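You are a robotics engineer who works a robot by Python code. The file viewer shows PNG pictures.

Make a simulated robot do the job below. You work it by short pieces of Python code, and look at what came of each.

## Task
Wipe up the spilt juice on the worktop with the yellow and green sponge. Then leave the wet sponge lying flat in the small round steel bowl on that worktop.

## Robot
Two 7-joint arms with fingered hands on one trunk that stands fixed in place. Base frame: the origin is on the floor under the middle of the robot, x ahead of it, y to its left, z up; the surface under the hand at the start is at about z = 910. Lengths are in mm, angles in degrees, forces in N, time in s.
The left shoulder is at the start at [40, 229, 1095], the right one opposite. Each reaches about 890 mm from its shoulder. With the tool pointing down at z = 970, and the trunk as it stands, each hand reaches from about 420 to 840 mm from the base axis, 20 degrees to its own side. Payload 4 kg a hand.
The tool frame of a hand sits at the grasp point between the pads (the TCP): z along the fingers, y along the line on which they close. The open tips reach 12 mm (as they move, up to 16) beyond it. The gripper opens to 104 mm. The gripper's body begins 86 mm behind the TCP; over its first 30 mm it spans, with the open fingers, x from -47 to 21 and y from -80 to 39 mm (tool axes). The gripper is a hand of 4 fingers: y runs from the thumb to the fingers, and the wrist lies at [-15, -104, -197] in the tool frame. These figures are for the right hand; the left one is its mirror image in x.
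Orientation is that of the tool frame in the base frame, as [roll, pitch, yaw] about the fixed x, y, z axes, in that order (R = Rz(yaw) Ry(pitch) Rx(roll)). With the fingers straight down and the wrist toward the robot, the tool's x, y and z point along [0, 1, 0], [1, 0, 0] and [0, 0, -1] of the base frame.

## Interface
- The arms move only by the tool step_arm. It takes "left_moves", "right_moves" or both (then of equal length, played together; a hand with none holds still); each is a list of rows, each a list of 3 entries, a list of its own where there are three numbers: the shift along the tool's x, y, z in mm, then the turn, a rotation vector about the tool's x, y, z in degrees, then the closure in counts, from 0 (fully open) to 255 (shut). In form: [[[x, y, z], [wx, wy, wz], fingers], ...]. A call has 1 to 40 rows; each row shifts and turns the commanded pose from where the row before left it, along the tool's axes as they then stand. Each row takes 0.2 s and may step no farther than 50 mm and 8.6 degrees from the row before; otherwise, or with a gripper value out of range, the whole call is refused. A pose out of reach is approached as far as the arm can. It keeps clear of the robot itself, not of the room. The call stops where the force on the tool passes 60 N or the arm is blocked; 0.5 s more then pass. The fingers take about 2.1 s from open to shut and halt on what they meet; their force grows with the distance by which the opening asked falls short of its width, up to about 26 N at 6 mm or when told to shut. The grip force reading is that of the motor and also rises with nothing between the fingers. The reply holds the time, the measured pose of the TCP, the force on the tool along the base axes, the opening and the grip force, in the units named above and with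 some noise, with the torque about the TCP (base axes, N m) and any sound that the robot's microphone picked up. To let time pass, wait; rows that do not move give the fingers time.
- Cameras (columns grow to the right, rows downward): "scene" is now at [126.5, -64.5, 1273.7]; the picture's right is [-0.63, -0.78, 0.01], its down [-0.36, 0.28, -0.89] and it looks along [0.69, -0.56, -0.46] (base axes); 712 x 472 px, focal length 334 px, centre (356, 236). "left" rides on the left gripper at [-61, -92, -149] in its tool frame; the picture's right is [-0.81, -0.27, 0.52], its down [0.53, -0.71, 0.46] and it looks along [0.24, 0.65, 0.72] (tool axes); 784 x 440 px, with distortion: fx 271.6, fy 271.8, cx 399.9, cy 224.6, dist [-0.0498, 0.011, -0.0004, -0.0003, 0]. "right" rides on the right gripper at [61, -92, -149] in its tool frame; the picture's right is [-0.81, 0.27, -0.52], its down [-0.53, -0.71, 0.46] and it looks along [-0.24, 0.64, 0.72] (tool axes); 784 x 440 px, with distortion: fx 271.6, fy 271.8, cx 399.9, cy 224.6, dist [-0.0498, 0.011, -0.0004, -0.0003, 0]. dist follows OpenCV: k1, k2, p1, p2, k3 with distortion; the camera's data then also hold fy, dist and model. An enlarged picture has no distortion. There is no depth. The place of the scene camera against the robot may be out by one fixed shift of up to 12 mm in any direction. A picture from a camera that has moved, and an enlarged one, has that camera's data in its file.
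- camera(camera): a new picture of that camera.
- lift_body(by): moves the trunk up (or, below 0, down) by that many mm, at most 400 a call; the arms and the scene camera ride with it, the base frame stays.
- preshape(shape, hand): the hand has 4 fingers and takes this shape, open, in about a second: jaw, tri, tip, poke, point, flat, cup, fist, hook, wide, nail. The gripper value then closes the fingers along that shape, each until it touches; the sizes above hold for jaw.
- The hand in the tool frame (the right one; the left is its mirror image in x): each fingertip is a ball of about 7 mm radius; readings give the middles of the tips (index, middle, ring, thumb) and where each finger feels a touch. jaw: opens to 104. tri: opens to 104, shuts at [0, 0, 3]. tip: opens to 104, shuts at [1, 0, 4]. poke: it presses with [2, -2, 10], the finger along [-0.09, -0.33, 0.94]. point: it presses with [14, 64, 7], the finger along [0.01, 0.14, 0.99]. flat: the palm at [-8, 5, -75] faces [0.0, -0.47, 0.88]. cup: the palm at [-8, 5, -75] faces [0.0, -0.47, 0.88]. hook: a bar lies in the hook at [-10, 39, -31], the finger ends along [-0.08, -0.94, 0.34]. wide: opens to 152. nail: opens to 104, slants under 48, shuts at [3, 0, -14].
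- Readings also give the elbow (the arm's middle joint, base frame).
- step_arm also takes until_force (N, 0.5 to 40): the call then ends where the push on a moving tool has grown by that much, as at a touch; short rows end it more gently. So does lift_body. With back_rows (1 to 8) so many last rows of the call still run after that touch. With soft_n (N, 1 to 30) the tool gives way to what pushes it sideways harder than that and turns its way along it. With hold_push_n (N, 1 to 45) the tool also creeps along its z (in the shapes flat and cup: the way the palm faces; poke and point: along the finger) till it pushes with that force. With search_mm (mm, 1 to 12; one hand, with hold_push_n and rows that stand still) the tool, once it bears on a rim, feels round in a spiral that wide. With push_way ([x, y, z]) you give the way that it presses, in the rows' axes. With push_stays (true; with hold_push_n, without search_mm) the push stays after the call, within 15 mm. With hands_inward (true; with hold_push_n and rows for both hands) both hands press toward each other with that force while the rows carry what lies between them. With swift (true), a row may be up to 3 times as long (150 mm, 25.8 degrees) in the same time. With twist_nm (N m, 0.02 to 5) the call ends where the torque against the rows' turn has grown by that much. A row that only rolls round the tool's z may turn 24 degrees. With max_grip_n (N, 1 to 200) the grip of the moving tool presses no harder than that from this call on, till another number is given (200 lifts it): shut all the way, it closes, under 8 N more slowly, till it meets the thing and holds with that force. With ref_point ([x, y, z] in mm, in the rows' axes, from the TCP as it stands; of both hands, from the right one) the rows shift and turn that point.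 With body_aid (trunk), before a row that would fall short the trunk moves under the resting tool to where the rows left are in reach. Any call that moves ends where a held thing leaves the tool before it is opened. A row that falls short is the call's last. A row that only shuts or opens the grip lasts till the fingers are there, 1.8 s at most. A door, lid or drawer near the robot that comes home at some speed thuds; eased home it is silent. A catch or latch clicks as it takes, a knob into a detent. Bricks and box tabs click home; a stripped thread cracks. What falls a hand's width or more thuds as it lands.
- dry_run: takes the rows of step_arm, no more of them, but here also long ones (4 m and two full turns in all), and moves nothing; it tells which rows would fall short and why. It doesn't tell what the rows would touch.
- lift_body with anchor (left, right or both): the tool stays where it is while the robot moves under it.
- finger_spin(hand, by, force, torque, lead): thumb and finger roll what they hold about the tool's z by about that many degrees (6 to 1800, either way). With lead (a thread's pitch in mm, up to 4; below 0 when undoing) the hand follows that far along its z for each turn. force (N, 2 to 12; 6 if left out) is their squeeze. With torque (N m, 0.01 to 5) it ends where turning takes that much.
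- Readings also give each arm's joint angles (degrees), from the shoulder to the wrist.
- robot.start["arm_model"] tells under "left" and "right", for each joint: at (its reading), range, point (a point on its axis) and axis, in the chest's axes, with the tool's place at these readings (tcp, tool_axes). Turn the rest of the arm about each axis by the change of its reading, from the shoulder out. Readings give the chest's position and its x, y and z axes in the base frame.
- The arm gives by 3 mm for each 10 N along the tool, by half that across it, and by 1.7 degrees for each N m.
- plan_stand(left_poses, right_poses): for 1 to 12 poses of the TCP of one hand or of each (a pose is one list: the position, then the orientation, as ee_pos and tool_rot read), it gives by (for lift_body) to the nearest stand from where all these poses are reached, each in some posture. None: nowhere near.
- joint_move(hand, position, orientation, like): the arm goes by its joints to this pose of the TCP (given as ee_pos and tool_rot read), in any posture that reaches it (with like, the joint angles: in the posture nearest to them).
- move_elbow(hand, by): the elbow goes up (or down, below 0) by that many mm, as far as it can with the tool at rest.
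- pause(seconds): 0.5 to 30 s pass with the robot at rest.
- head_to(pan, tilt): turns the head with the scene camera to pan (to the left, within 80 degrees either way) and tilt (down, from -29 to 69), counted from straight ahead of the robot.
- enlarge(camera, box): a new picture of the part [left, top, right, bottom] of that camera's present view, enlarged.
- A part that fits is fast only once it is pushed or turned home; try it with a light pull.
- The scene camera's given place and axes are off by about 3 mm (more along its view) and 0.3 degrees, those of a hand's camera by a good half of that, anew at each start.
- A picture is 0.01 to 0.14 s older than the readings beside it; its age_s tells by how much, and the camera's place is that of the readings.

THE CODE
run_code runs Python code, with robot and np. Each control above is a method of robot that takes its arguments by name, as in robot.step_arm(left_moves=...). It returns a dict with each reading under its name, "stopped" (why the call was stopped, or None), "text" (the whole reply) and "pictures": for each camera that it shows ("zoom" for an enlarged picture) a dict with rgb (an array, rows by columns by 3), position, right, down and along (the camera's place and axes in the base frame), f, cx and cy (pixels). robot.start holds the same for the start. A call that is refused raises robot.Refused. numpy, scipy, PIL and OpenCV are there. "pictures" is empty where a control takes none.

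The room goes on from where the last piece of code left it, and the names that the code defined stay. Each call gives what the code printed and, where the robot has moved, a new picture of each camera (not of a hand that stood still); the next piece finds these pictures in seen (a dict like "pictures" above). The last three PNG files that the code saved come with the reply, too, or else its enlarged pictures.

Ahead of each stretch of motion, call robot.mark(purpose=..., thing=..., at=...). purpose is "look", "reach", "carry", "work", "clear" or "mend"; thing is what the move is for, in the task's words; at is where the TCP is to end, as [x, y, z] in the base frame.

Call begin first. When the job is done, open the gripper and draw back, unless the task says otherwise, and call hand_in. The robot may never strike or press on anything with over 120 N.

Request:
begin()

```text
The code runs in /workdir/runs/start0.
t: 0.0
left_ee_pos: [522.6, -16.3, 1244.2]
left_tool_rot: [-180.0, -0.1, 90.1]
left_contact_force: [-0.5, -0.4, -0.1]
left_wrist_torque: [-0.02, 0.0, 0.02]
left_grip_width: 103.8
left_grasp_force: 0.1
left_shape: jaw
left_fingertips: [[-5.3, 57.9, 3.1], [11.0, 58.1, 4.4], [28.9, 59.9, -0.3], [0.3, -58.8, 2.2]]
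left_joint angles: [128.1, 11.6, -80.2, 77.2, 88.1, -99.8, 65.6]
left_elbow: [303.7, 269.3, 1310.1]
right_ee_pos: [315.9, -324.2, 1227.3]
right_tool_rot: [180.0, 0.2, 89.9]
right_contact_force: [0.7, -0.4, -0.1]
right_wrist_torque: [-0.03, 0.0, -0.07]
right_grip_width: 103.8
right_grasp_force: 0.0
right_shape: jaw
right_fingertips: [[6.0, 57.9, 3.0], [-11.1, 59.1, 3.6], [-27.5, 59.2, -0.1], [0.1, -59.8, 1.6]]
right_joint angles: [16.1, 113.5, 41.4, 120.3, -62.4, 93.6, -136.2]
right_elbow: [19.0, -538.3, 1254.2]
trunk travel left (down, up): [-300.0, 207.0]
chest position: [13.8, -0.3, 1094.2]
chest axes: [[0.9999, 0.0, -0.0134], [0.0, 1.0, 0.0], [0.0134, 0.0, 0.9999]]
head pan, tilt: [-39.0, 26.7]
at 0 s; pictures: scene, right, left
```

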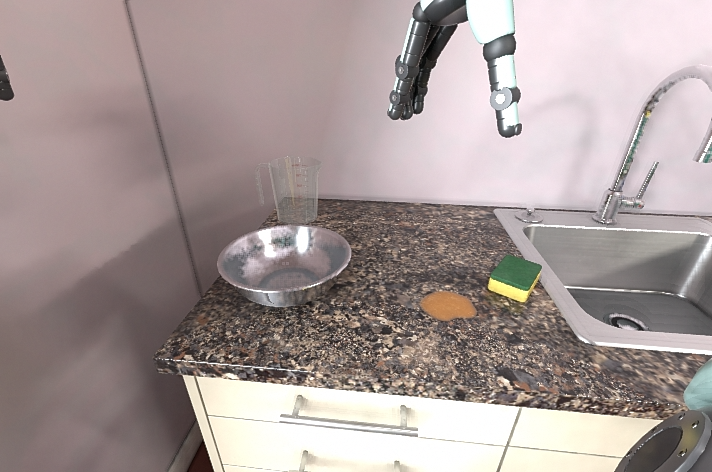

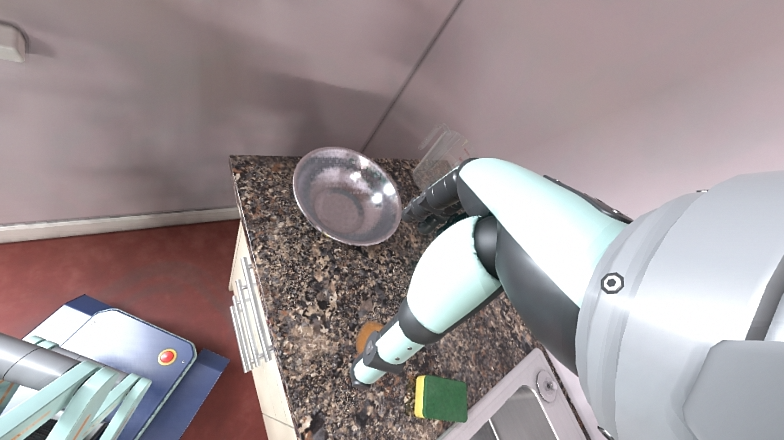

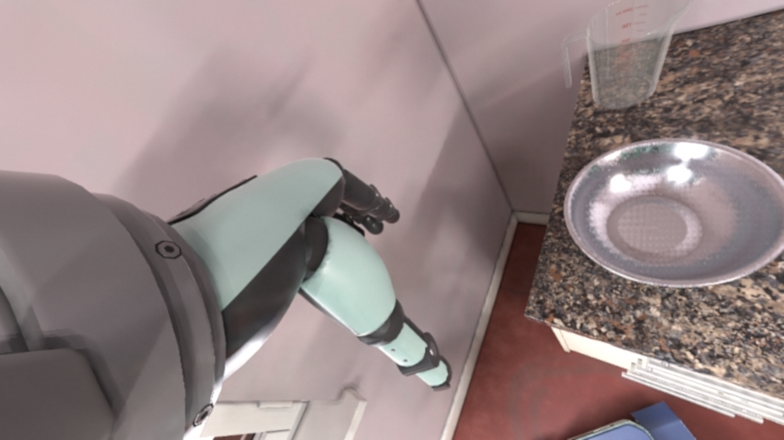

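```python
import numpy as np, cv2
from PIL import Image
S=robot.start
for k,v in S['pictures'].items():
    print(k,{a:b for a,b in v.items() if a!='rgb'})
print(S['arm_model'])
z1=robot.enlarge(camera='scene',box=[400,230,580,350])
z2=robot.enlarge(camera='scene',box=[200,190,380,320])
z3=robot.enlarge(camera='right',box=[330,310,510,440])
for z in (z1,z2,z3):
    print({a:b for a,b in z['pictures']['zoom'].items() if a!='rgb'}, z['pictures']['zoom']['rgb'].shape)
```

```text
scene {'position': array([ 126.5,  -64.5, 1273.7]), 'right': array([-0.6299, -0.7767,  0.0084]), 'down': array([-0.361 ,  0.2832, -0.8885]), 'along': array([ 0.6877, -0.5627, -0.4587]), 'f': 333.8, 'cx': 356.0, 'cy': 236.0, 'age_s': 0.031}
right {'position': array([ 223.9, -263. , 1375.6]), 'right': array([ 0.2734, -0.8098,  0.5191]), 'down': array([-0.7133, -0.5327, -0.4554]), 'along': array([ 0.6453, -0.2457, -0.7234]), 'f': 271.6, 'cx': 399.9, 'cy': 224.6, 'fy': 271.8, 'dist': array([-0.0498,  0.011 , -0.0004, -0.0003,  0.    ]), 'model': 'radial', 'age_s': 0.026}
left {'position': array([ 430.1,  -78.9, 1393.4]), 'right': array([-0.2727, -0.8115, -0.5168]), 'down': array([-0.7145,  0.5306, -0.4561]), 'along': array([ 0.6443,  0.2449, -0.7245]), 'f': 271.6, 'cx': 399.9, 'cy': 224.6, 'fy': 271.8, 'dist': array([-0.0498,  0.011 , -0.0004, -0.0003,  0.    ]), 'model': 'radial', 'age_s': 0.042}
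{'left': {'at': [128.12, 11.56, -80.2, 77.23, 88.07, -99.77, 65.61], 'range': [[-66.0, 170.0], [-23.0, 147.0], [-147.0, 147.0], [2.0, 144.0], [-164.0, 164.0], [-115.0, 115.0], [-172.0, 172.0]], 'point': [[25.4, 158.0, 0.7], [25.4, 228.9, 0.7], [104.2, 249.6, 64.3], [289.5, 268.6, 220.4], [333.5, 190.5, 275.9], [379.4, -2.0, 358.7], [413.7, -1.9, 315.7]], 'axis': [[0.0, -1.0, 0.0], [-0.6278, 0.0, 0.7784], [-0.7626, -0.2004, -0.6151], [0.6452, -0.1668, -0.7456], [-0.2143, 0.8972, -0.3861], [-0.7113, -0.4142, -0.5679], [-0.6234, -0.0015, 0.7819]], 'slides': [False, False, False, False, False, False, False], 'tcp': [489.3, -16.7, 164.4], 'tool_axes': [[-0.002, 1.0, 0.0003], [0.9996, 0.002, 0.0273], [0.0273, 0.0004, -0.9996]]}, 'right': {'at': [16.07, 113.48, 41.42, 120.27, -62.38, 93.56, -136.24], 'range': [[-66.0, 170.0], [-23.0, 147.0], [-147.0, 147.0], [2.0, 144.0], [-164.0, 164.0], [-115.0, 115.0], [-172.0, 172.0]], 'point': [[25.4, -157.9, 0.7], [25.4, -228.9, 0.7], [13.5, -323.7, 40.1], [2.1, -536.8, 156.4], [60.5, -487.2, 228.8], [173.4, -339.2, 335.4], [207.7, -339.3, 292.4]], 'axis': [[0.0, -1.0, 0.0], [-0.9572, 0.0, -0.2895], [-0.1154, -0.9172, 0.3815], [-0.8324, 0.2988, 0.4667], [0.5263, 0.69, 0.4969], [-0.5396, 0.7227, -0.4319], [0.6232, -0.0021, -0.7821]], 'slides': [False, False, False, False, False, False, False], 'tcp': [283.2, -324.6, 141.1], 'tool_axes': [[0.0018, 1.0, -0.0012], [0.9996, -0.0018, 0.027], [0.027, -0.0013, -0.9996]]}}
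{'position': array([ 126.5,  -64.5, 1273.7]), 'right': array([-0.6299, -0.7767,  0.0084]), 'down': array([-0.361 ,  0.2832, -0.8885]), 'along': array([ 0.6877, -0.5627, -0.4587]), 'f': 1313.1, 'cx': -171.1, 'cy': 23.6, 'age_s': 0.031} (472, 712, 3)
{'position': array([ 126.5,  -64.5, 1273.7]), 'right': array([-0.6299, -0.7767,  0.0084]), 'down': array([-0.361 ,  0.2832, -0.8885]), 'along': array([ 0.6877, -0.5627, -0.4587]), 'f': 1212.1, 'cx': 595.6, 'cy': 167.0, 'age_s': 0.031} (472, 712, 3)
{'position': array([ 223.9, -263. , 1375.6]), 'right': array([ 0.2734, -0.8098,  0.5191]), 'down': array([-0.7133, -0.5327, -0.4554]), 'along': array([ 0.6453, -0.2457, -0.7234]), 'f': 876.2, 'cx': 324.0, 'cy': -276.9, 'age_s': 0.026} (443, 784, 3)
at 0 s; pictures: 002_zoom.png, 003_zoom.png, 004_zoom.png
```

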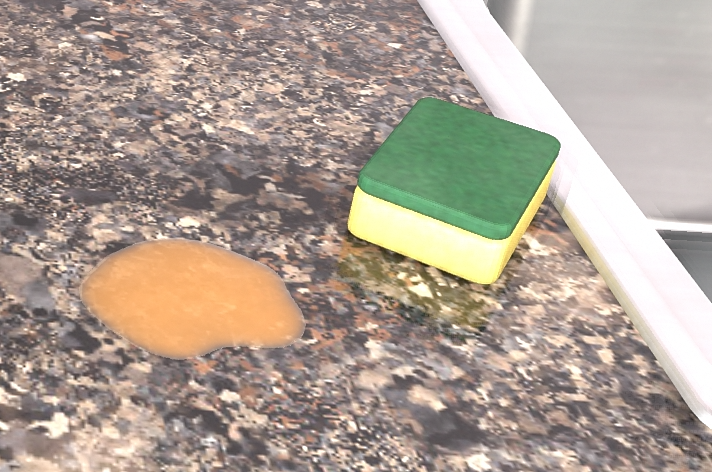

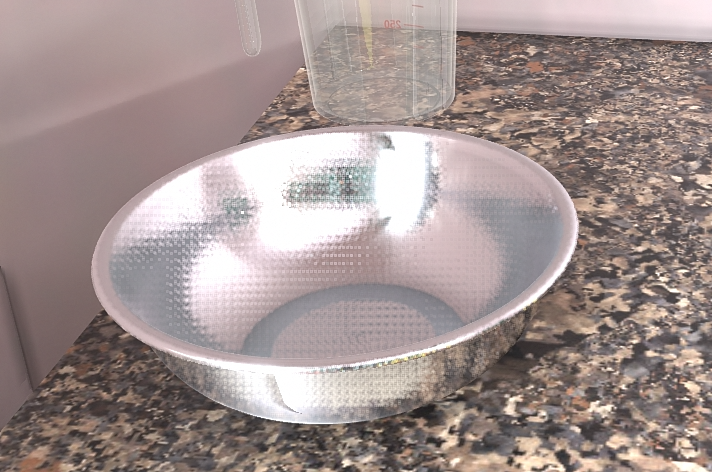

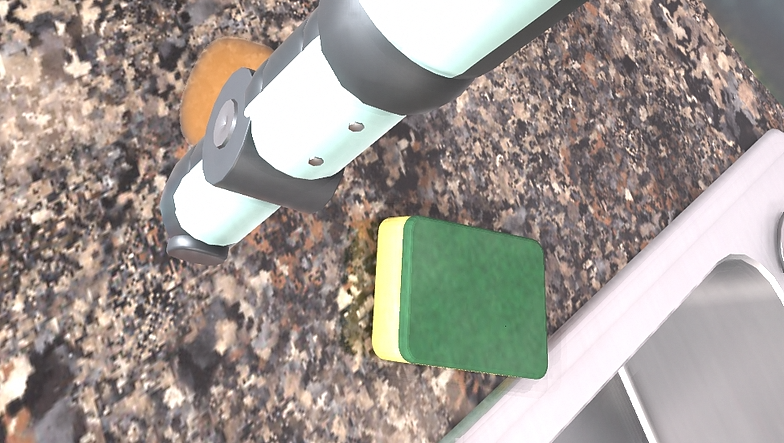

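```python
from scipy.spatial.transform import Rotation as Rot
from scipy.optimize import least_squares
np.set_printoptions(precision=1,suppress=True)
def ray(p,u,v):
    f=p['f'];fy=p.get('fy',f)
    if p.get('dist') is not None and np.any(p.get('dist')):
        K=np.array([[f,0,p['cx']],[0,fy,p['cy']],[0,0,1.]])
        x,y=cv2.undistortPoints(np.array([[[u,v]]],float),K,np.array(p['dist'],float))[0,0]
    else:
        x,y=(u-p['cx'])/f,(v-p['cy'])/fy
    d=np.array(p['right'])*x+np.array(p['down'])*y+np.array(p['along'])
    return np.array(p['position'],float),d/np.linalg.norm(d)
def onz(p,u,v,z):
    o,d=ray(p,u,v);return o+d*(z-o[2])/d[2]
def proj(p,X):
    X=np.atleast_2d(X)-np.array(p['position'])
    c=np.stack([X@p['right'],X@p['down'],X@p['along']],1)
    f=p['f'];fy=p.get('fy',f)
    K=np.array([[f,0,p['cx']],[0,fy,p['cy']],[0,0,1.]])
    d=np.array(p['dist'],float) if p.get('dist') is not None else np.zeros(5)
    return cv2.projectPoints(c.astype(float),np.zeros(3),np.zeros(3),K,d)[0][:,0]
def tri(*obs):
    A=np.zeros((3,3));b=np.zeros(3);rs=[]
    for p,u,v in obs:
        o,d=ray(p,u,v);M=np.eye(3)-np.outer(d,d);A+=M;b+=M@o;rs.append((o,M))
    X=np.linalg.solve(A,b)
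    return X,[round(float(np.linalg.norm(M@(X-o))),1) for o,M in rs]
Z1,Z2,Z3=[z['pictures']['zoom'] for z in (z1,z2,z3)]
P0=S['pictures']
sc=[(355,182),(424,95),(565,138),(507,240)]
rc=[(410,214),(545,239),(549,381),(403,363)]
for a,b in zip(sc,rc):
    print(tri((Z1,*a),(Z3,*b)), onz(Z1,*a,940), onz(Z3,*b,940))
print('bottom',onz(Z1,345,234,910),onz(Z1,492,287,910), tri((Z1,345,234),(Z3,380,216)),tri((Z1,492,287),(Z3,372,358)))
for uv in [(80,290),(110,255),(165,238),(220,245),(270,268),(304,320),(285,347),(235,347),(180,358),(120,335)]:
    print('puddle',onz(Z1,*uv,910))
print('corner',tri((P0['scene'],156,358),(P0['right'],229,156),(P0['left'],526,313)))
for uv in [(156,358),(400,385),(690,404),(280,200),(495,207),(580,340),(712,353)]:
    print(uv,onz(P0['scene'],*uv,910))
z4=robot.enlarge(camera='right',box=[270,130,440,260]);Z4=z4['pictures']['zoom']
z5=robot.enlarge(camera='left',box=[540,120,784,300]);Z5=z5['pictures']['zoom']
```

```text
(array([ 350.3, -548.2,  950.2]), [1.7, 1.7]) [ 358.9 -562.6  940. ] [ 351.9 -555.9  940. ]
(array([ 369. , -636.9,  953.7]), [0.9, 0.9]) [ 380.2 -660.9  940. ] [ 372.8 -649.5  940. ]
(array([ 306. , -645.6,  957. ]), [1.4, 1.4]) [ 316.9 -675.8  940. ] [ 308. -662.  940.]
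(array([ 288.6, -561.2,  949.1]), [1.9, 1.9]) [ 294.8 -573.9  940. ] [ 288.2 -568.5  940. ]
bottom [ 359.1 -565.   910. ] [ 297.3 -580.8  910. ] (array([ 350.1, -548.4,  922.5]), [1.1, 1.1]) (array([ 288.2, -558.5,  926.4]), [1.7, 1.7])
puddle [ 408.4 -437.6  910. ]
puddle [ 416.5 -467.1  910. ]
puddle [ 409.1 -496.9  910. ]
puddle [ 390.1 -512.4  910. ]
puddle [ 365.9 -515.8  910. ]
puddle [ 336.2 -496.7  910. ]
puddle [ 331.4 -475.7  910. ]
puddle [ 344.2 -459.6  910. ]
puddle [ 354.2 -436.5  910. ]
puddle [ 378.5 -428.3  910. ]
corner (array([547.3, -61.9, 916.2]), [1.5, 3.4, 2.2])
(156, 358) [556.9 -61.7 910. ]
(400, 385) [ 315.3 -293.9  910. ]
(690, 404) [  76.1 -549.7  910. ]
(280, 200) [ 994.  -479.7  910. ]
(495, 207) [ 566.  -940.8  910. ]
(580, 340) [ 202.5 -560.6  910. ]
(712, 353) [  73.6 -681.7  910. ]
at 0 s; pictures: 005_zoom.png, 006_zoom.png
```

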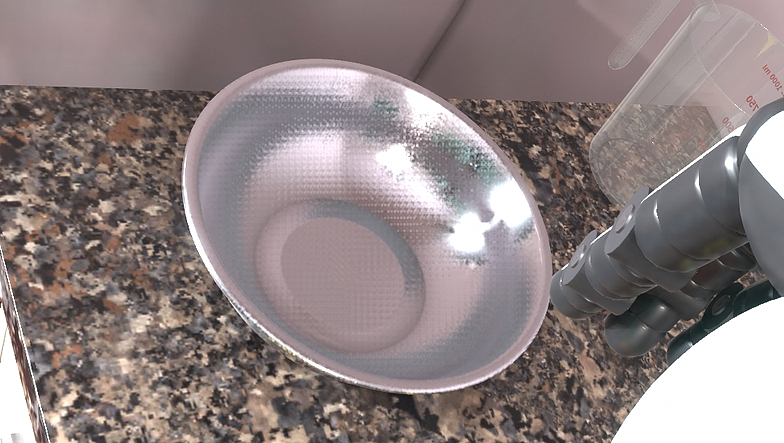

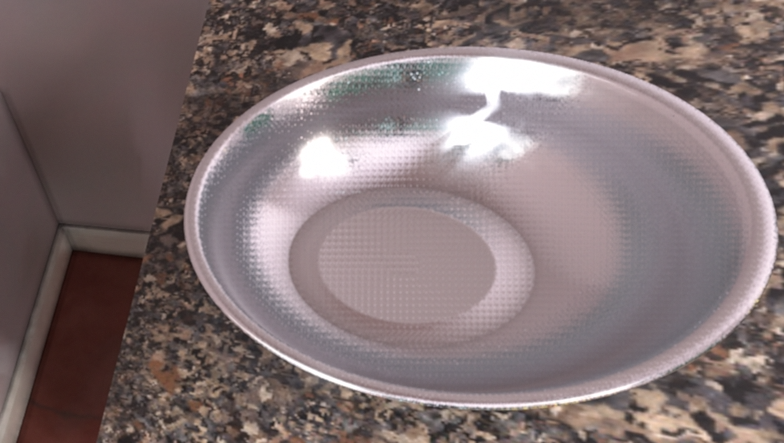

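```python
rimS=[(92,268),(120,208),(200,160),(290,133),(380,125),(470,137),(540,168),(578,222),(550,281),(470,334),(380,362),(280,371),(190,358),(120,322)]
rimR=[(182,180),(200,115),(250,72),(310,59),(380,70),(450,105),(510,165),(545,230),(551,290),(520,355),(470,386),(410,393),(340,376),(260,328),(205,255)]
rimL=[(185,228),(205,165),(270,105),(360,62),(470,47),(580,60),(680,100),(750,160),(778,230),(750,302),(670,370),(580,399),(480,407),(380,398),(280,355),(210,293)]
def sh(p,s):
    q=dict(p);q['position']=np.array(p['position'])+s;return q
def res(x,uses=True):
    c=x[:2];z=x[2];r=x[3];s=x[4:7];out=[]
    for p,pts in ((sh(Z2,s),rimS),(Z4,rimR),(Z5,rimL)):
        for uv in pts:
            out.append(np.linalg.norm(onz(p,*uv,z)[:2]-c)-r)
    for a,b in zip(sc,rc):
        out+= [2*e for e in tri((sh(Z1,s),*a),(Z3,*b))[1]]
    out+=[2*e for e in tri((sh(P0['scene'],s),156,358),(P0['right'],229,156),(P0['left'],526,313))[1]]
    out+=list(s*0.2)
    return np.array(out)
r=least_squares(res,[580,-280,970,110,0,0,0]);print(r.x,np.abs(r.fun).max(), r.fun)
sS=r.x[4:7]
for a,b in zip(sc,rc):
    print(tri((sh(Z1,sS),*a),(Z3,*b)))
print(tri((sh(Z1,sS),345,234),(Z3,380,216)),tri((sh(Z1,sS),492,287),(Z3,372,358)))
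print(tri((sh(P0['scene'],sS),156,358),(P0['right'],229,156),(P0['left'],526,313)))
print(tri((P0['right'],229,156),(P0['left'],526,313)))
# bottom of the bowl
inR=[(279,262),(300,225),(330,217),(375,235),(404,290),(385,322),(350,328),(300,302)]
inL=[(318,260),(350,218),(410,206),(470,225),(496,270),(470,308),(410,323),(345,305)]
def res2(x):
    out=[]
    for p,pts in ((Z4,inR),(Z5,inL)):
        for uv in pts: out.append(np.linalg.norm(onz(p,*uv,x[2])[:2]-x[:2])-x[3])
    return out
r2=least_squares(res2,[580,-280,915,40]);print(r2.x,r2.fun)
outR=[(255,255),(280,210),(325,198),(390,225),(425,295),(405,338),(360,351),(290,325)]
outL=[(289,262),(330,205),(410,188),(500,215),(535,272),(500,325),(410,347),(325,322)]
inR,inL=outR,outL
r3=least_squares(res2,[580,-280,915,40]);print(r3.x,r3.fun)
```

```text
[ 575.1 -284.1  984.2  108.8   -1.6   -3.    -6.5] 6.4 [-0.6  0.4 -1.   0.6  1.3 -0.3 -0.7  0.8 -0.9 -0.6  0.4  1.1  0.6 -0.5
  0.6  0.4  0.6  0.6  0.3  0.1 -1.3  0.5  0.9  0.6  0.8  0.6 -0.4 -0.1
 -1.1  1.4 -1.5 -4.2 -0.   1.4  1.   0.2 -0.1 -0.  -1.8 -1.  -1.  -0.9
  1.6  0.4  0.8  0.8  0.8  0.4  0.4  1.4  1.4  2.   2.   5.2  6.4  4.4
 -0.3 -0.6 -1.3]
(array([ 352.1, -555.3,  940.5]), [0.4, 0.4])
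(array([ 371.7, -647.1,  942.8]), [0.2, 0.2])
(array([ 307.4, -655.8,  946.3]), [0.7, 0.7])
(array([ 289.2, -568.3,  939.5]), [1.0, 1.0])
(array([ 351.6, -555. ,  912.9]), [0.2, 0.2]) (array([ 288.8, -565.2,  916.9]), [0.8, 0.8])
(array([548.4, -62.3, 910.7]), [2.6, 3.2, 2.2])
(array([548.8, -61. , 911. ]), [2.4, 2.4])
[ 576.2 -284.2  917.9   39.8] [ 1.  -0.2 -0.1 -1.3 -0.2  0.2 -0.6 -0.9 -0.1 -0.2  1.   1.  -0.1 -0.4
  0.1  0.8]
[ 576.2 -284.2  916.9   54.6] [ 0.  -0.3 -0.  -0.4 -0.1  0.5 -0.8 -0.3 -0.1 -0.5  0.1  0.9  0.3 -0.8
  0.1  1.3]
at 0 s; pictures: none, as the robot has not moved
```

```python
Sc=sh(P0['scene'],sS)
tb=onz(Sc,605,221,915);print('tap base',tb)
n=np.array([0.719,-0.695,0]);t=np.array([-0.695,-0.719,0])
for uv in [(703,160),(690,72),(650,110),(657,163)]:
    o,d=ray(Sc,*uv);k=((tb-o)@t)/(d@t);print(uv,o+k*d)
pud=np.array([onz(sh(Z1,sS),*uv,911) for uv in [(80,290),(90,270),(110,255),(135,243),(165,238),(220,245),(270,268),(295,298),(304,320),(300,338),(285,347),(235,347),(205,355),(180,358),(150,352),(120,335),(95,315)]])
print(pud, pud.mean(0))
print('right cam puddle',[onz(Z3,*uv,911) for uv in [(180,112),(190,72),(220,39),(245,38),(270,48),(188,142)]])
for z in (940,942,944):
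    print(z,[onz(Z3,*b,z)[:2] for b in rc],[onz(sh(Z1,sS),*b,z)[:2] for b in sc])
def Rm(rpy): return Rot.from_euler('xyz',rpy,degrees=True)
def yawR(yaw): return Rm([180,0,yaw])
def rows_from(p0,R0,poses,grips):
    rows=[];p=np.array(p0,float);R=R0
    for (q,Q),g in zip(poses,grips):
        d=R.inv().apply(np.array(q)-p);w=(R.inv()*Q).as_rotvec(degrees=True)
        rows.append([d.round(3).tolist(),w.round(3).tolist(),int(g)]);p=np.array(q,float);R=Q
    return rows
p0=np.array(S['right_ee_pos']);R0=Rm(S['right_tool_rot'])
poses=[([328,-600,1030],yawR(101)),([328,-600,934],yawR(101)),([370,-520,950],yawR(101)),([370,-420,934],yawR(101)),([450,-380,1040],yawR(101)),([576,-284,1040],yawR(101)),([576,-284,938],yawR(101))]
print(robot.dry_run(right_moves=rows_from(p0,R0,poses,[0]*len(poses)))['text'])
```

```text
tap base [  324.7 -1053.5   915. ]
(703, 160) [ 193.8 -927.  1118.8]
(690, 72) [  273.6 -1004.   1258.5]
(650, 110) [  320.  -1048.9  1183.2]
(657, 163) [ 263.9 -994.7 1087.5]
[[ 401.  -432.9  911. ]
 [ 407.4 -446.7  911. ]
 [ 408.9 -461.8  911. ]
 [ 407.7 -477.4  911. ]
 [ 401.7 -491.   911. ]
 [ 383.  -506.1  911. ]
 [ 359.3 -509.5  911. ]
 [ 340.7 -500.2  911. ]
 [ 330.2 -490.8  911. ]
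 [ 324.9 -479.7  911. ]
 [ 325.5 -470.2  911. ]
 [ 338.1 -454.4  911. ]
 [ 342.7 -441.   911. ]
 [ 347.8 -431.8  911. ]
 [ 357.5 -425.2  911. ]
 [ 371.6 -423.8  911. ]
 [ 386.2 -425.4  911. ]] [ 366.7 -462.8  911. ]
right cam puddle [array([ 354.3, -423.4,  911. ]), array([ 374.7, -420.7,  911. ]), array([ 398. , -430.2,  911. ]), array([ 405.1, -444.2,  911. ]), array([ 406.9, -460.7,  911. ]), array([ 343. , -433.4,  911. ])]
940 [array([ 351.9, -555.9]), array([ 372.8, -649.5]), array([ 308., -662.]), array([ 288.2, -568.5])] [array([ 352.8, -555.9]), array([ 373.7, -652.2]), array([ 311.5, -666.9]), array([ 289.9, -567. ])]
942 [array([ 351.3, -554.5]), array([ 372.2, -647.7]), array([ 307.6, -660.1]), array([ 287.9, -567.1])] [array([ 351.4, -552.9]), array([ 372.1, -648.7]), array([ 310.4, -663.2]), array([ 288.8, -563.9])]
944 [array([ 350.7, -553.2]), array([ 371.5, -646. ]), array([ 307.2, -658.3]), array([ 287.6, -565.7])] [array([ 350., -550.]), array([ 370.6, -645.1]), array([ 309.2, -659.5]), array([ 287.8, -560.9])]
right hand would fall short: row 1, 2, 3, 4 (row 1: joint 7 at its end (1 is at the shoulder); short by 115.0 mm and 4.0 degrees; another posture of the arm reaches the last pose; with body_aid the robot looks for a place from which the rows are in reach)
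right fingertips at the last pose, as now bent (base frame): [[631.0, -267.0, 935.0], [635.0, -284.0, 934.0], [638.0, -301.0, 938.0], [517.0, -296.0, 936.0]]
at 0 s; pictures: scene
```

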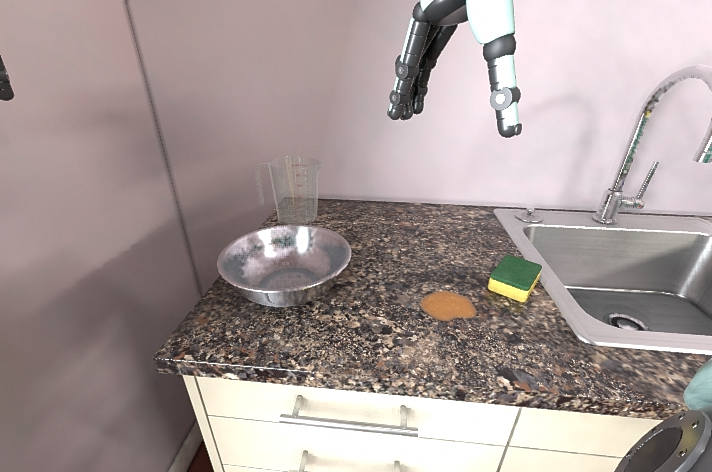

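```python
AM=S['arm_model']['right']
chest_p=np.array(S['chest position']) if 'chest position' in S else None
print([k for k in S.keys()])
```

```text
['stopped', 'text', 't', 'left_ee_pos', 'left_tool_rot', 'left_contact_force', 'left_wrist_torque', 'left_grip_width', 'left_grasp_force', 'left_shape', 'left_fingertips', 'left_joint angles', 'left_elbow', 'right_ee_pos', 'right_tool_rot', 'right_contact_force', 'right_wrist_torque', 'right_grip_width', 'right_grasp_force', 'right_shape', 'right_fingertips', 'right_joint angles', 'right_elbow', 'trunk travel left (down, up)', 'chest position', 'chest axes', 'head pan, tilt', 'pictures', 'arm_model']
at 0 s; pictures: none, as the robot has not moved
```

```python
CP=np.array(S['chest position']);CA=np.array(S['chest axes']).T  # columns = axes
at=np.array(AM['at']);rng=np.array(AM['range']);pts=np.array(AM['point']);axs=np.array(AM['axis']);axs/=np.linalg.norm(axs,axis=1)[:,None]
TA=Rot.from_matrix(np.array(AM['tool_axes']).T)
def fk(q,dz=0,full=False):
    R=np.eye(3);t=np.zeros(3);js=[]
    for i in range(7):
        js.append(R@pts[i]+t)
        Ri=Rot.from_rotvec(axs[i]*np.radians(q[i]-at[i])).as_matrix()
        t=t+R@(pts[i]-Ri@pts[i]);R=R@Ri
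    p=R@np.array(AM['tcp'])+t
    P=CA@p+CP+[0,0,dz];Q=Rot.from_matrix(CA@R@TA.as_matrix())
    if full: return P,Q,[CA@j+CP+[0,0,dz] for j in js]
    return P,Q
P,Q,J=fk(at,full=True);print(P,Q.as_euler('xyz',degrees=True),J)
def ik(p,R,q0,dz=0,w=0.02,qref=None):
    qref=q0 if qref is None else qref
    def f(q):
        P,Q=fk(q,dz);return np.r_[P-p,5*(R.inv()*Q).as_rotvec(degrees=True),w*(q-qref)]
    r=least_squares(f,np.clip(q0,rng[:,0]+3.1,rng[:,1]-3.1),bounds=(rng[:,0]+3,rng[:,1]-3))
    return r.x,np.linalg.norm(r.fun[:6])
rs=np.random.RandomState(0)
for yaw in (101,11):
    print('yaw',yaw)
    q,e=ik(np.array([330,-606,934.]),yawR(yaw),at);print(' near',q,round(e,1),fk(q,full=True)[2][3])
    for k in range(12):
        q0=rs.uniform(rng[:,0],rng[:,1])
        q,e=ik(np.array([330,-606,934.]),yawR(yaw),q0,w=0.002)
        if e<2: print('  ',q,round(e,1),fk(q,full=True)[2][3])
```

```text
[ 298.9 -324.9 1231.5] [179.2   0.1  89.9] [array([  39.2, -158.2, 1094.6]), array([  39.2, -229.2, 1094.6]), array([  27.8, -324. , 1134.1]), array([  18. , -537.1, 1250.6]), array([  77.4, -487.5, 1322.2]), array([ 191.7, -339.5, 1427.2]), array([ 225.4, -339.6, 1383.8])]
yaw 101
 near [ -63.    67.2   79.   120.1 -102.5   72.9 -169. ] 97.7 [ -52.5 -558.4 1041.4]
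   [ 65.8 116.3 -71.  103.9 -63.5  50.9 151.2] 0.0 [ -72.6 -550.7 1155.8]
   [   2.7   50.1   55.9  103.9   67.  -112.   -27. ] 0.0 [  65.8 -509.7  894.1]
   [  98.7   15.6   88.8  103.9  -68.6 -110.3 -125.9] 0.0 [ 358.9 -351.4 1144.1]
   [  -3.9  140.9  -56.9  103.9 -145.6  -35.3 -103.7] 0.0 [  73.1 -466.3 1344. ]
   [  96.9   15.7   87.8  103.9  -67.  -112.  -125.1] 0.0 [ 360.1 -351.6 1134.6]
   [ 12.1 133.  -55.6 103.9   1.   30.6 103.1] 0.0 [  10.7 -498.3 1309.9]
yaw 11
 near [  21.1  120.7  -37.3  120.9 -109.9   70.7  -74.5] 0.0 [   4.1 -534.7 1252.8]
   [ 147.3    8.5  128.1  120.9  -28.5    0.1 -116. ] 0.0 [ 237.4 -303.8 1368. ]
   [ -31.8   71.1   51.2  120.9 -135.4  112.  -100. ] 0.0 [   8.4 -562.8 1008.9]
   [ 147.2    8.5  128.1  120.9    9.7    0.1 -154.2] 0.0 [ 237.7 -303.6 1367.8]
   [ 85.5  -8.5  79.7 120.9 109.4  69.6 145.1] 0.0 [ 383.6 -207.6 1072.7]
   [114.5  -7.8 103.3 120.9  99.8  39.4 135.6] 0.0 [ 356.3 -211.9 1231.4]
   [ 50.9 108.2 -53.1 120.9  62.5 -87.8  97.9] 0.0 [ -14.7 -564.  1162.1]
   [ -31.8   71.1   51.2  120.9   44.6 -112.    80. ] 0.0 [   8.5 -562.8 1008.9]
   [ -31.8   71.1   51.2  120.9   44.6 -112.    80. ] 0.0 [   8.5 -562.8 1008.9]
   [167.   26.9 139.6 120.9  83.2 -28.4 118.3] 0.0 [ 129.  -402.4 1380.1]
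   [ -45.7   73.9   61.1  120.9   48.5 -108.1   84. ] 0.0 [  -0.4 -567.6 1035.4]
   [ 30.2 115.4 -40.8 120.9  67.3 -77.6 102.7] 0.0 [  -6.3 -548.8 1218.7]
at 0 s; pictures: none, as the robot has not moved
```

```python
Rt=Rm(S['right_tool_rot']);pt=np.array(S['right_ee_pos'])
print(proj(Sc,pt+Rt.apply(np.array(S['right_fingertips']))), proj(P0['scene'],pt+Rt.apply(np.array(S['right_fingertips']))))
OFF=pt-fk(at)[0]
for dz in (0,100,200):
  for tilt in (0,10,20,30,40):
    R=yawR(102)*Rot.from_rotvec([0,-np.radians(tilt),0])
    q=at.copy()
    for s in np.linspace(0,1,8)[1:]:
        Ri=Rt*Rot.from_rotvec(s*(Rt.inv()*R).as_rotvec())
        q,e=ik(pt+(np.array([330,-606,934.])-pt)*s-OFF,Ri,q,dz*s)
    print(dz,tilt,R.apply([0,0,1]).round(2),q,round(e,1),fk(q,dz,True)[2][3])
# bowl profile tangent
Zs=sh(Z2,sS)
bc=np.array([576,-284.])
for uv in [(330,423),(250,412),(180,382),(420,408),(500,360),(535,320)]:
    o,d=ray(Zs,*uv)
    print(uv,[(z,round(float(np.linalg.norm(onz(Zs,*uv,z)[:2]-bc)),1)) for z in (911,920,930,940,950,960)])
```

```text
[[393.9 112.6]
 [404.9 111.8]
 [416.  106.8]
 [509.  126.6]] [[396.7 119.4]
 [407.6 118.4]
 [418.5 113.3]
 [511.1 135.2]]
0 0 [ 0.  0. -1.] [ -63.    65.5   80.9  122.1 -101.6   75.3 -169. ] 105.6 [ -61.4 -555.2 1038. ]
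0 10 [ 0.  -0.2 -1. ] [ -63.    64.8   78.7  127.  -111.8   74.2 -169. ] 97.3 [ -64.7 -553.6 1035. ]
0 20 [ 0.1 -0.3 -0.9] [   7.9  144.   -59.2  119.9 -127.1  -11.  -137.6] 0.1 [  18.8 -452.8 1357.6]
0 30 [ 0.1 -0.5 -0.9] [ -63.    63.    71.7  135.3 -134.4   72.5 -169. ] 80.2 [ -73.  -549.2 1026.7]
0 40 [ 0.1 -0.6 -0.8] [ -63.    61.9   66.7  138.4 -147.3   71.6 -169. ] 71.9 [ -78.2 -546.1 1021.3]
100 0 [ 0.  0. -1.] [ -63.    63.    61.8  120.9 -114.8   59.1 -169. ] 103.0 [ -72.2 -548.4 1121.7]
100 10 [ 0.  -0.2 -1. ] [ -63.    62.    59.4  124.  -125.4   57.9 -169. ] 88.1 [ -77.4 -545.6 1117.9]
100 20 [ 0.1 -0.3 -0.9] [ -63.    60.6   56.7  126.9 -136.5   56.9 -169. ] 73.4 [ -84.2 -541.8 1113.1]
100 30 [ 0.1 -0.5 -0.9] [ -63.    58.9   53.6  129.4 -148.3   56.1 -169. ] 58.8 [ -92.5 -536.8 1107.3]
100 40 [ 0.1 -0.6 -0.8] [ -63.    56.9   50.1  131.6 -160.6   55.3 -169. ] 44.5 [-102.1 -530.6 1100.8]
200 0 [ 0.  0. -1.] [ -63.    65.9   41.8  111.6 -124.3   38.1 -169. ] 88.9 [ -59.3 -551.9 1219. ]
200 10 [ 0.  -0.2 -1. ] [ -63.    64.    41.1  113.6 -134.3   37.7 -169. ] 67.0 [ -69.1 -547.5 1213.7]
200 20 [ 0.1 -0.3 -0.9] [ -63.    61.3   40.6  116.  -144.8   37.9 -169. ] 45.9 [ -82.  -541.  1206.9]
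200 30 [ 0.1 -0.5 -0.9] [ -63.    58.3   39.8  118.7 -155.8   38.5 -169. ] 25.7 [ -96.7 -532.5 1199.2]
200 40 [ 0.1 -0.6 -0.8] [ -63.    58.6   39.9  119.9 -161.    41.  -169. ] 21.9 [ -95.2 -533.4 1199.9]
(330, 423) [(911, 51.7), (920, 62.7), (930, 75.1), (940, 87.5), (950, 100.0), (960, 112.5)]
(250, 412) [(911, 59.4), (920, 65.9), (930, 74.7), (940, 84.7), (950, 95.4), (960, 106.7)]
(180, 382) [(911, 81.4), (920, 80.9), (930, 82.7), (940, 86.8), (950, 92.8), (960, 100.5)]
(420, 408) [(911, 55.6), (920, 65.4), (930, 76.9), (940, 88.8), (950, 100.8), (960, 113.0)]
(500, 360) [(911, 72.3), (920, 75.0), (930, 80.0), (940, 87.0), (950, 95.4), (960, 104.9)]
(535, 320) [(911, 93.2), (920, 90.4), (930, 89.4), (940, 90.8), (950, 94.4), (960, 100.1)]
at 0 s; pictures: none, as the robot has not moved
```

```python
def ease(n):
    s=np.linspace(0,1,n+1)[1:]
    return 0.5*(s*s*(3-2*s))+0.5*s
def line(p0,R0,p1,R1,n):
    w=(R0.inv()*R1).as_rotvec()
    return [(np.array(p0)+(np.array(p1)-np.array(p0))*s,R0*Rot.from_rotvec(w*s)) for s in ease(n)]
def show(r):
    for k in ('stopped','t','right_ee_pos','right_tool_rot','right_contact_force','right_wrist_torque','right_grip_width','right_grasp_force','right_fingertips','right_joint angles','right_elbow','chest position'):
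        print(k,r.get(k))
YAW=12.0
pA=np.array([336.,-604,1005])
poses=line(p0,R0,pA,yawR(YAW),13)
rows=rows_from(p0,R0,poses,[40]*len(poses))
d=robot.dry_run(right_moves=rows+rows_from(pA,yawR(YAW),[([336,-605,934],yawR(YAW)),([330,-480,950],yawR(YAW)),([300,-480,934],yawR(YAW)),([440,-450,934],yawR(YAW)),([576,-284,1030],yawR(60)),([576,-284,938],yawR(60))],[40]*6))
print(d['text'])
if 'short' not in d['text'].split('\n')[0] or 'no row' in d['text']:
    robot.mark(purpose='reach',thing='yellow and green sponge',at=[336,-605,934])
    r=robot.preshape(shape='wide',hand='right');print(r['text'])
    r=robot.step_arm(right_moves=rows);print(r['text'])
```

```text
every row is in reach
right fingertips at the last pose, as now bent (base frame): [[628.0, -308.0, 935.0], [621.0, -324.0, 934.0], [612.0, -338.0, 938.0], [524.0, -255.0, 936.0]]
t: 0.9
left_ee_pos: [522.7, -16.2, 1243.6]
left_tool_rot: [-180.0, -0.2, 90.1]
left_contact_force: [0.0, -0.4, -0.3]
left_wrist_torque: [-0.02, -0.02, -0.03]
left_grip_width: 103.8
left_grasp_force: 0.0
left_shape: jaw
left_fingertips: [[-5.3, 57.9, 3.1], [11.0, 58.1, 4.4], [28.9, 59.9, -0.3], [0.3, -58.8, 2.2]]
left_joint angles: [128.1, 11.7, -80.2, 77.4, 88.1, -99.8, 65.7]
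left_elbow: [307.9, 267.2, 1311.4]
right_ee_pos: [317.3, -324.9, 1227.1]
right_tool_rot: [180.0, 0.2, 89.9]
right_contact_force: [-0.9, -0.1, -0.5]
right_wrist_torque: [0.01, 0.03, 0.01]
right_grip_width: 149.8
right_grasp_force: 0.1
right_shape: wide
right_fingertips: [[6.5, 83.0, -14.5], [-10.8, 79.4, -11.2], [-28.4, 79.2, -12.9], [-1.2, -83.0, -14.7]]
right_joint angles: [16.0, 113.5, 41.3, 120.3, -62.5, 93.5, -136.3]
right_elbow: [17.9, -537.2, 1250.8]
trunk travel left (down, up): [-300.0, 207.0]
chest position: [13.8, -0.3, 1094.2]
chest axes: [[0.9999, 0.0, -0.0133], [0.0, 1.0, 0.0], [0.0133, 0.0, 0.9999]]
head pan, tilt: [-39.0, 26.7]
t: 5.8
left_ee_pos: [522.6, -16.3, 1243.7]
left_tool_rot: [-180.0, -0.2, 90.1]
left_contact_force: [-0.1, 0.0, 0.5]
left_wrist_torque: [0.0, -0.02, -0.03]
left_grip_width: 103.8
left_grasp_force: 0.1
left_shape: jaw
left_fingertips: [[-5.3, 57.9, 3.1], [11.0, 58.1, 4.4], [28.9, 59.9, -0.3], [0.3, -58.8, 2.2]]
left_joint angles: [128.2, 11.6, -80.2, 77.2, 88.1, -99.8, 65.6]
left_elbow: [307.9, 267.2, 1311.4]
right_ee_pos: [333.8, -604.4, 1004.6]
right_tool_rot: [-179.9, -0.2, 12.0]
right_contact_force: [-0.4, -0.8, -0.4]
right_wrist_torque: [-0.01, 0.0, 0.01]
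right_grip_width: 127.0
right_grasp_force: 0.1
right_shape: wide
right_fingertips: [[6.4, 71.0, -3.7], [-11.8, 72.1, -2.9], [-27.4, 71.9, -7.9], [0.0, -72.1, -4.7]]
right_joint angles: [50.7, 112.1, -41.4, 120.1, -109.5, 93.0, -89.1]
right_elbow: [-31.6, -555.8, 1181.6]
right joints allow a turn about the tool's z of: [300.0, -60.0]
trunk travel left (down, up): [-300.0, 207.0]
chest position: [14.3, 0.5, 1092.4]
chest axes: [[0.9999, 0.0, -0.0133], [0.0, 1.0, 0.0], [0.0133, 0.0, 0.9999]]
head pan, tilt: [-39.0, 26.7]
at 6 s; pictures: scene, right
```

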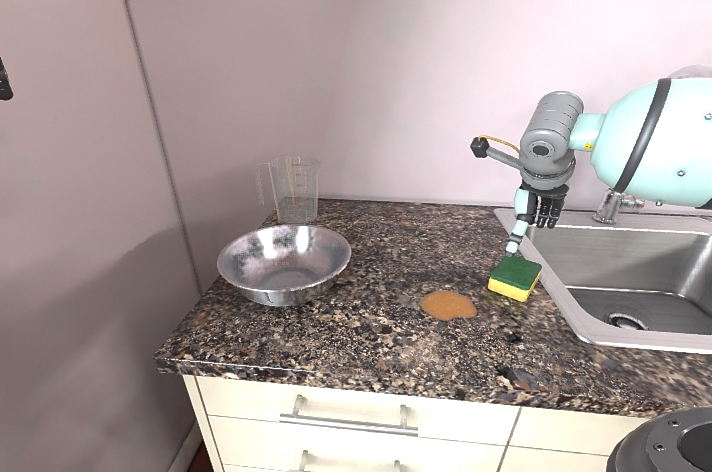

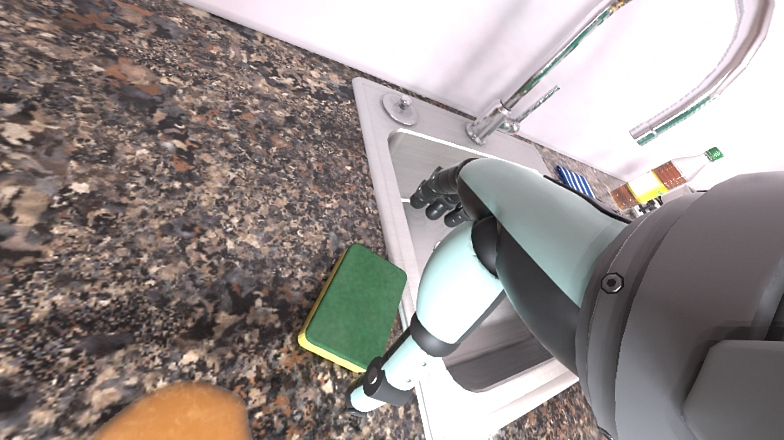

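```python
P1=dict(seen)
z6=robot.enlarge(camera='right',box=[270,225,450,385]);Z6=z6['pictures']['zoom']
z7=robot.enlarge(camera='scene',box=[460,190,610,310]);Z7=z7['pictures']['zoom']
print({a:b for a,b in Z6.items() if a!='rgb'},Z6['rgb'].shape)
print({a:b for a,b in Z7.items() if a!='rgb'},Z7['rgb'].shape)
C=np.array([[351.3,-554.5,942],[372.2,-647.7,942],[307.6,-660.1,942],[287.9,-567.1,942]])
print(proj(Z6,C),proj(sh(Z7,sS),C))
```

```text
{'position': array([ 373.6, -501.1, 1152.4]), 'right': array([-0.7, -0.4,  0.5]), 'down': array([-0.7,  0.6, -0.5]), 'along': array([-0.1, -0.7, -0.7]), 'f': 733.1, 'cx': 503.0, 'cy': -1.3, 'age_s': 0.015} (443, 784, 3)
{'position': array([ 126.4,  -64.6, 1272.8]), 'right': array([-0.6, -0.8,  0. ]), 'down': array([-0.4,  0.3, -0.9]), 'along': array([ 0.7, -0.6, -0.5]), 'f': 1313.1, 'cx': -348.1, 'cy': 180.9, 'age_s': 0.02} (472, 712, 3)
[[241.6 303.3]
 [378.7  29.9]
 [531.1 126.3]
 [446.3 405.1]] [[180.3 336.4]
 [246.1 251.3]
 [391.4 298.4]
 [336.4 393.7]]
at 6 s; pictures: 013_zoom.png, 014_zoom.png
```

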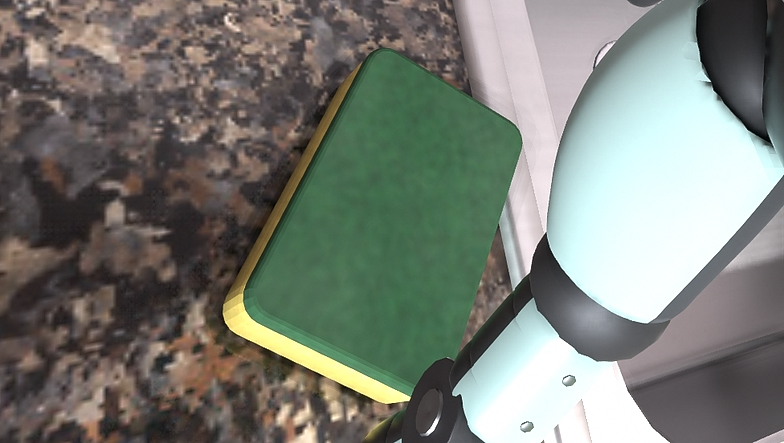

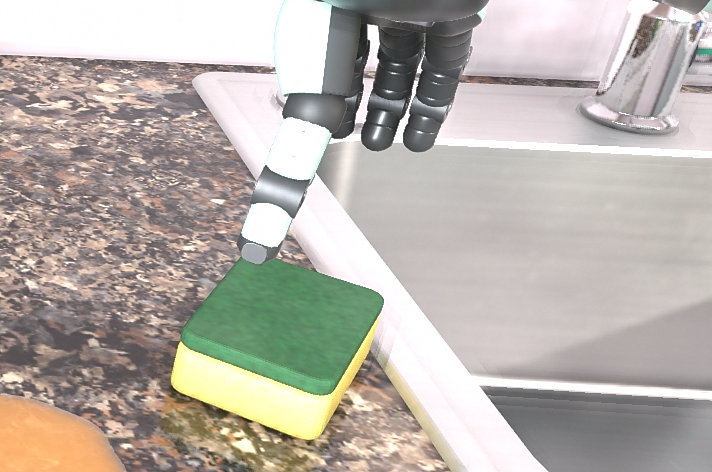

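```python
Z7s=sh(Z7,sS)
for z in (911,917,922):
    print(z,[onz(Z6,*uv,z)[:2] for uv in [(453,0),(468,90),(500,230),(513,288)]],'\n  ',[onz(Z7s,*uv,z)[:2] for uv in [(200,100),(262,195),(373,355),(450,465)]],'\n  ',[onz(Z3,*uv,z)[:2] for uv in [(441,440),(500,381),(600,295),(760,140)]])
for z in (940,942):
  print([onz(Z6,*uv,z)[:2] for uv in [(238,307),(376,39),(526,128),(415,396),(462,345)]])
print(tri((Z6,238,307),(Z3,410,214),(Z7s,177,339)),tri((Z6,376,39),(Z3,545,239)),tri((Z6,526,128),(Z3,549,381),(Z7s,388,294)))
```

```text
911 [array([ 356.8, -706.6]), array([ 328.8, -676.1]), array([ 287.9, -637.3]), array([ 272.8, -622.8])] 
   [array([ 521.5, -869.9]), array([ 424.2, -771.9]), array([ 307.5, -658.8]), array([ 249.6, -603.1])] 
   [array([ 268.3, -620.4]), array([ 303.5, -653.8]), array([ 368. , -722.9]), array([ 525.1, -877.8])]
917 [array([ 357.2, -701.5]), array([ 329.9, -671.7]), array([ 290.1, -633.9]), array([ 275.3, -619.8])] 
   [array([ 514.8, -856.3]), array([ 419.1, -760. ]), array([ 304.4, -648.8]), array([ 247.5, -594. ])] 
   [array([ 267.8, -615.7]), array([ 302.5, -648.7]), array([ 366.1, -717. ]), array([ 521.2, -869.8])]
922 [array([ 357.6, -697.2]), array([ 330.8, -668.1]), array([ 291.8, -631.1]), array([ 277.4, -617.3])] 
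   [array([ 509.2, -845.1]), array([ 414.9, -750.1]), array([ 301.8, -640.5]), array([ 245.7, -586.5])] 
   [array([ 267.3, -611.9]), array([ 301.6, -644.5]), array([ 364.6, -712. ]), array([ 517.9, -863.2])]
[array([ 351.3, -553.8]), array([ 370.8, -645.5]), array([ 308.3, -659.5]), array([ 296.6, -564.3]), array([ 291.3, -583.6])]
[array([ 351.5, -553.3]), array([ 370.8, -644.2]), array([ 309., -658.]), array([ 297.4, -563.7]), array([ 292.1, -582.9])]
(array([ 351.6, -553.9,  941.2]), [0.4, 1.0, 0.8]) (array([ 370.5, -641.4,  947.8]), [1.0, 1.0]) (array([ 308.5, -657.7,  944.1]), [1.3, 1.4, 0.7])
at 6 s; pictures: none, as the robot has not moved
```

```python
pc=np.array(r['right_ee_pos']);Rc=yawR(YAW)
pG=np.array([334.5,-605.3,934.5])
poses=line(pc,Rc,pG,Rc,6)
r=robot.step_arm(right_moves=rows_from(pc,Rc,poses,[44,48,52,56,58,58]));show(r)
if r['stopped'] is None and abs(r['right_contact_force'][2])<3:
    r=robot.step_arm(right_moves=[[[0,0,0],[0,0,0],255]],max_grip_n=12);print(r['text'])
```

```text
stopped None
t 7.6
right_ee_pos [334.8, -606.1, 933.6]
right_tool_rot [-179.9, -0.2, 12.0]
right_contact_force [-0.6, -0.1, -1.0]
right_wrist_torque [0.0, 0.0, -0.03]
right_grip_width 116.2
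right_grasp_force 0.1
right_fingertips [[6.2, 65.3, -1.8], [-11.0, 64.8, 0.9], [-26.6, 66.7, -4.2], [0.5, -66.3, -1.2]]
right_joint angles [47.0, 112.3, -51.1, 122.6, -115.6, 83.2, -81.5]
right_elbow [-25.8, -558.5, 1183.4]
chest position [14.4, 0.6, 1092.4]
t: 9.1
left_ee_pos: [522.7, -16.3, 1243.7]
left_tool_rot: [-180.0, -0.2, 90.1]
left_contact_force: [0.0, 0.7, -0.1]
left_mean force: [0.25, -0.31, -0.16]
left_wrist_torque: [0.0, 0.0, 0.01]
left_grip_width: 103.8
left_grasp_force: 0.1
left_shape: jaw
left_fingertips: [[-5.3, 57.9, 3.1], [11.0, 58.1, 4.4], [28.9, 59.9, -0.3], [0.3, -58.8, 2.2]]
left_joint angles: [128.2, 11.6, -80.2, 77.2, 88.1, -99.8, 65.6]
left_elbow: [307.9, 267.2, 1311.4]
right_ee_pos: [334.8, -606.2, 933.9]
right_tool_rot: [-179.9, -0.2, 12.0]
right_contact_force: [-0.1, 0.3, 0.3]
right_mean force: [0.18, -0.21, 0.1]
right_wrist_torque: [-0.02, 0.01, 0.02]
right_grip_width: 85.2
right_grasp_force: 0.0
right_shape: wide
right_fingertips: [[5.8, 49.5, 4.2], [-10.8, 46.9, 4.2], [-27.3, 46.4, 0.1], [-0.6, -52.9, 2.9]]
right_joint angles: [47.1, 112.4, -51.1, 122.6, -115.6, 83.3, -81.6]
right_elbow: [-25.8, -558.5, 1183.4]
right joints allow a turn about the tool's z of: [30.0, -60.0]
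trunk travel left (down, up): [-300.0, 207.0]
chest position: [14.4, 0.5, 1092.4]
chest axes: [[0.9999, 0.0, -0.0133], [0.0, 1.0, 0.0], [0.0133, 0.0, 0.9999]]
head pan, tilt: [-39.0, 26.7]
at 9 s; pictures: scene, right
```

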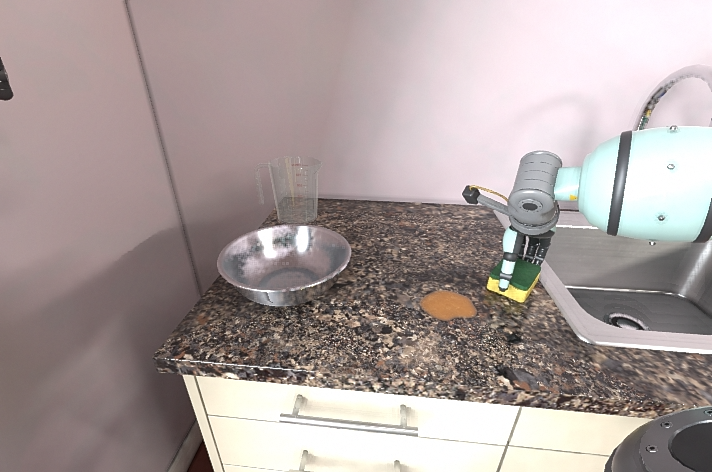

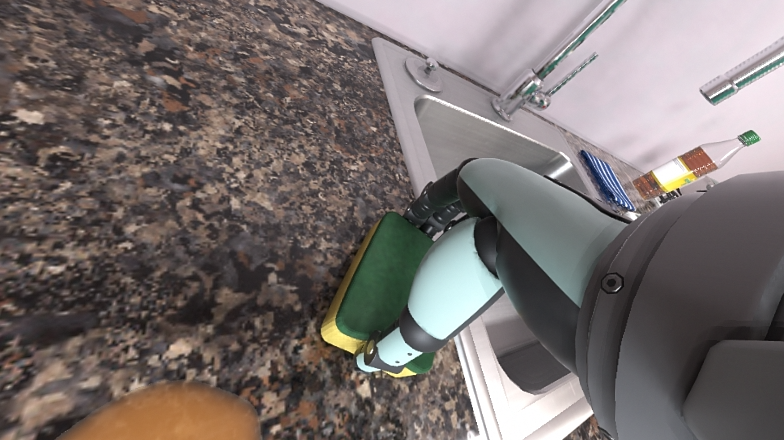

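```python
r=robot.pause(seconds=0.5);print('\n'.join(l for l in r['text'].split('\n') if not l.startswith('left')))
z8=robot.enlarge(camera='right',box=[300,180,480,390]);Z8=z8['pictures']['zoom']
z9=robot.enlarge(camera='scene',box=[460,225,580,315]);Z9=z9['pictures']['zoom']
```

```text
t: 10.2
right_ee_pos: [334.8, -606.2, 934.0]
right_tool_rot: [-179.9, -0.2, 12.0]
right_contact_force: [-0.5, -0.2, 1.0]
right_mean force: [0.23, -0.29, 0.73]
right_wrist_torque: [0.01, 0.04, 0.02]
right_grip_width: 75.6
right_grasp_force: 0.0
right_shape: wide
right_fingertips: [[6.4, 39.2, 3.7], [-11.1, 35.9, 3.9], [-28.0, 35.2, 0.5], [-0.2, -55.8, 1.8]]
right_joint angles: [47.1, 112.3, -51.1, 122.6, -115.6, 83.3, -81.6]
right_elbow: [-25.8, -558.5, 1183.4]
trunk travel left (down, up): [-300.0, 207.0]
chest position: [14.3, 0.6, 1092.4]
chest axes: [[0.9999, 0.0, -0.0133], [0.0, 1.0, 0.0], [0.0133, 0.0, 0.9999]]
head pan, tilt: [-39.0, 26.7]
at 10 s; pictures: scene, right, 019_zoom.png, 020_zoom.png
```

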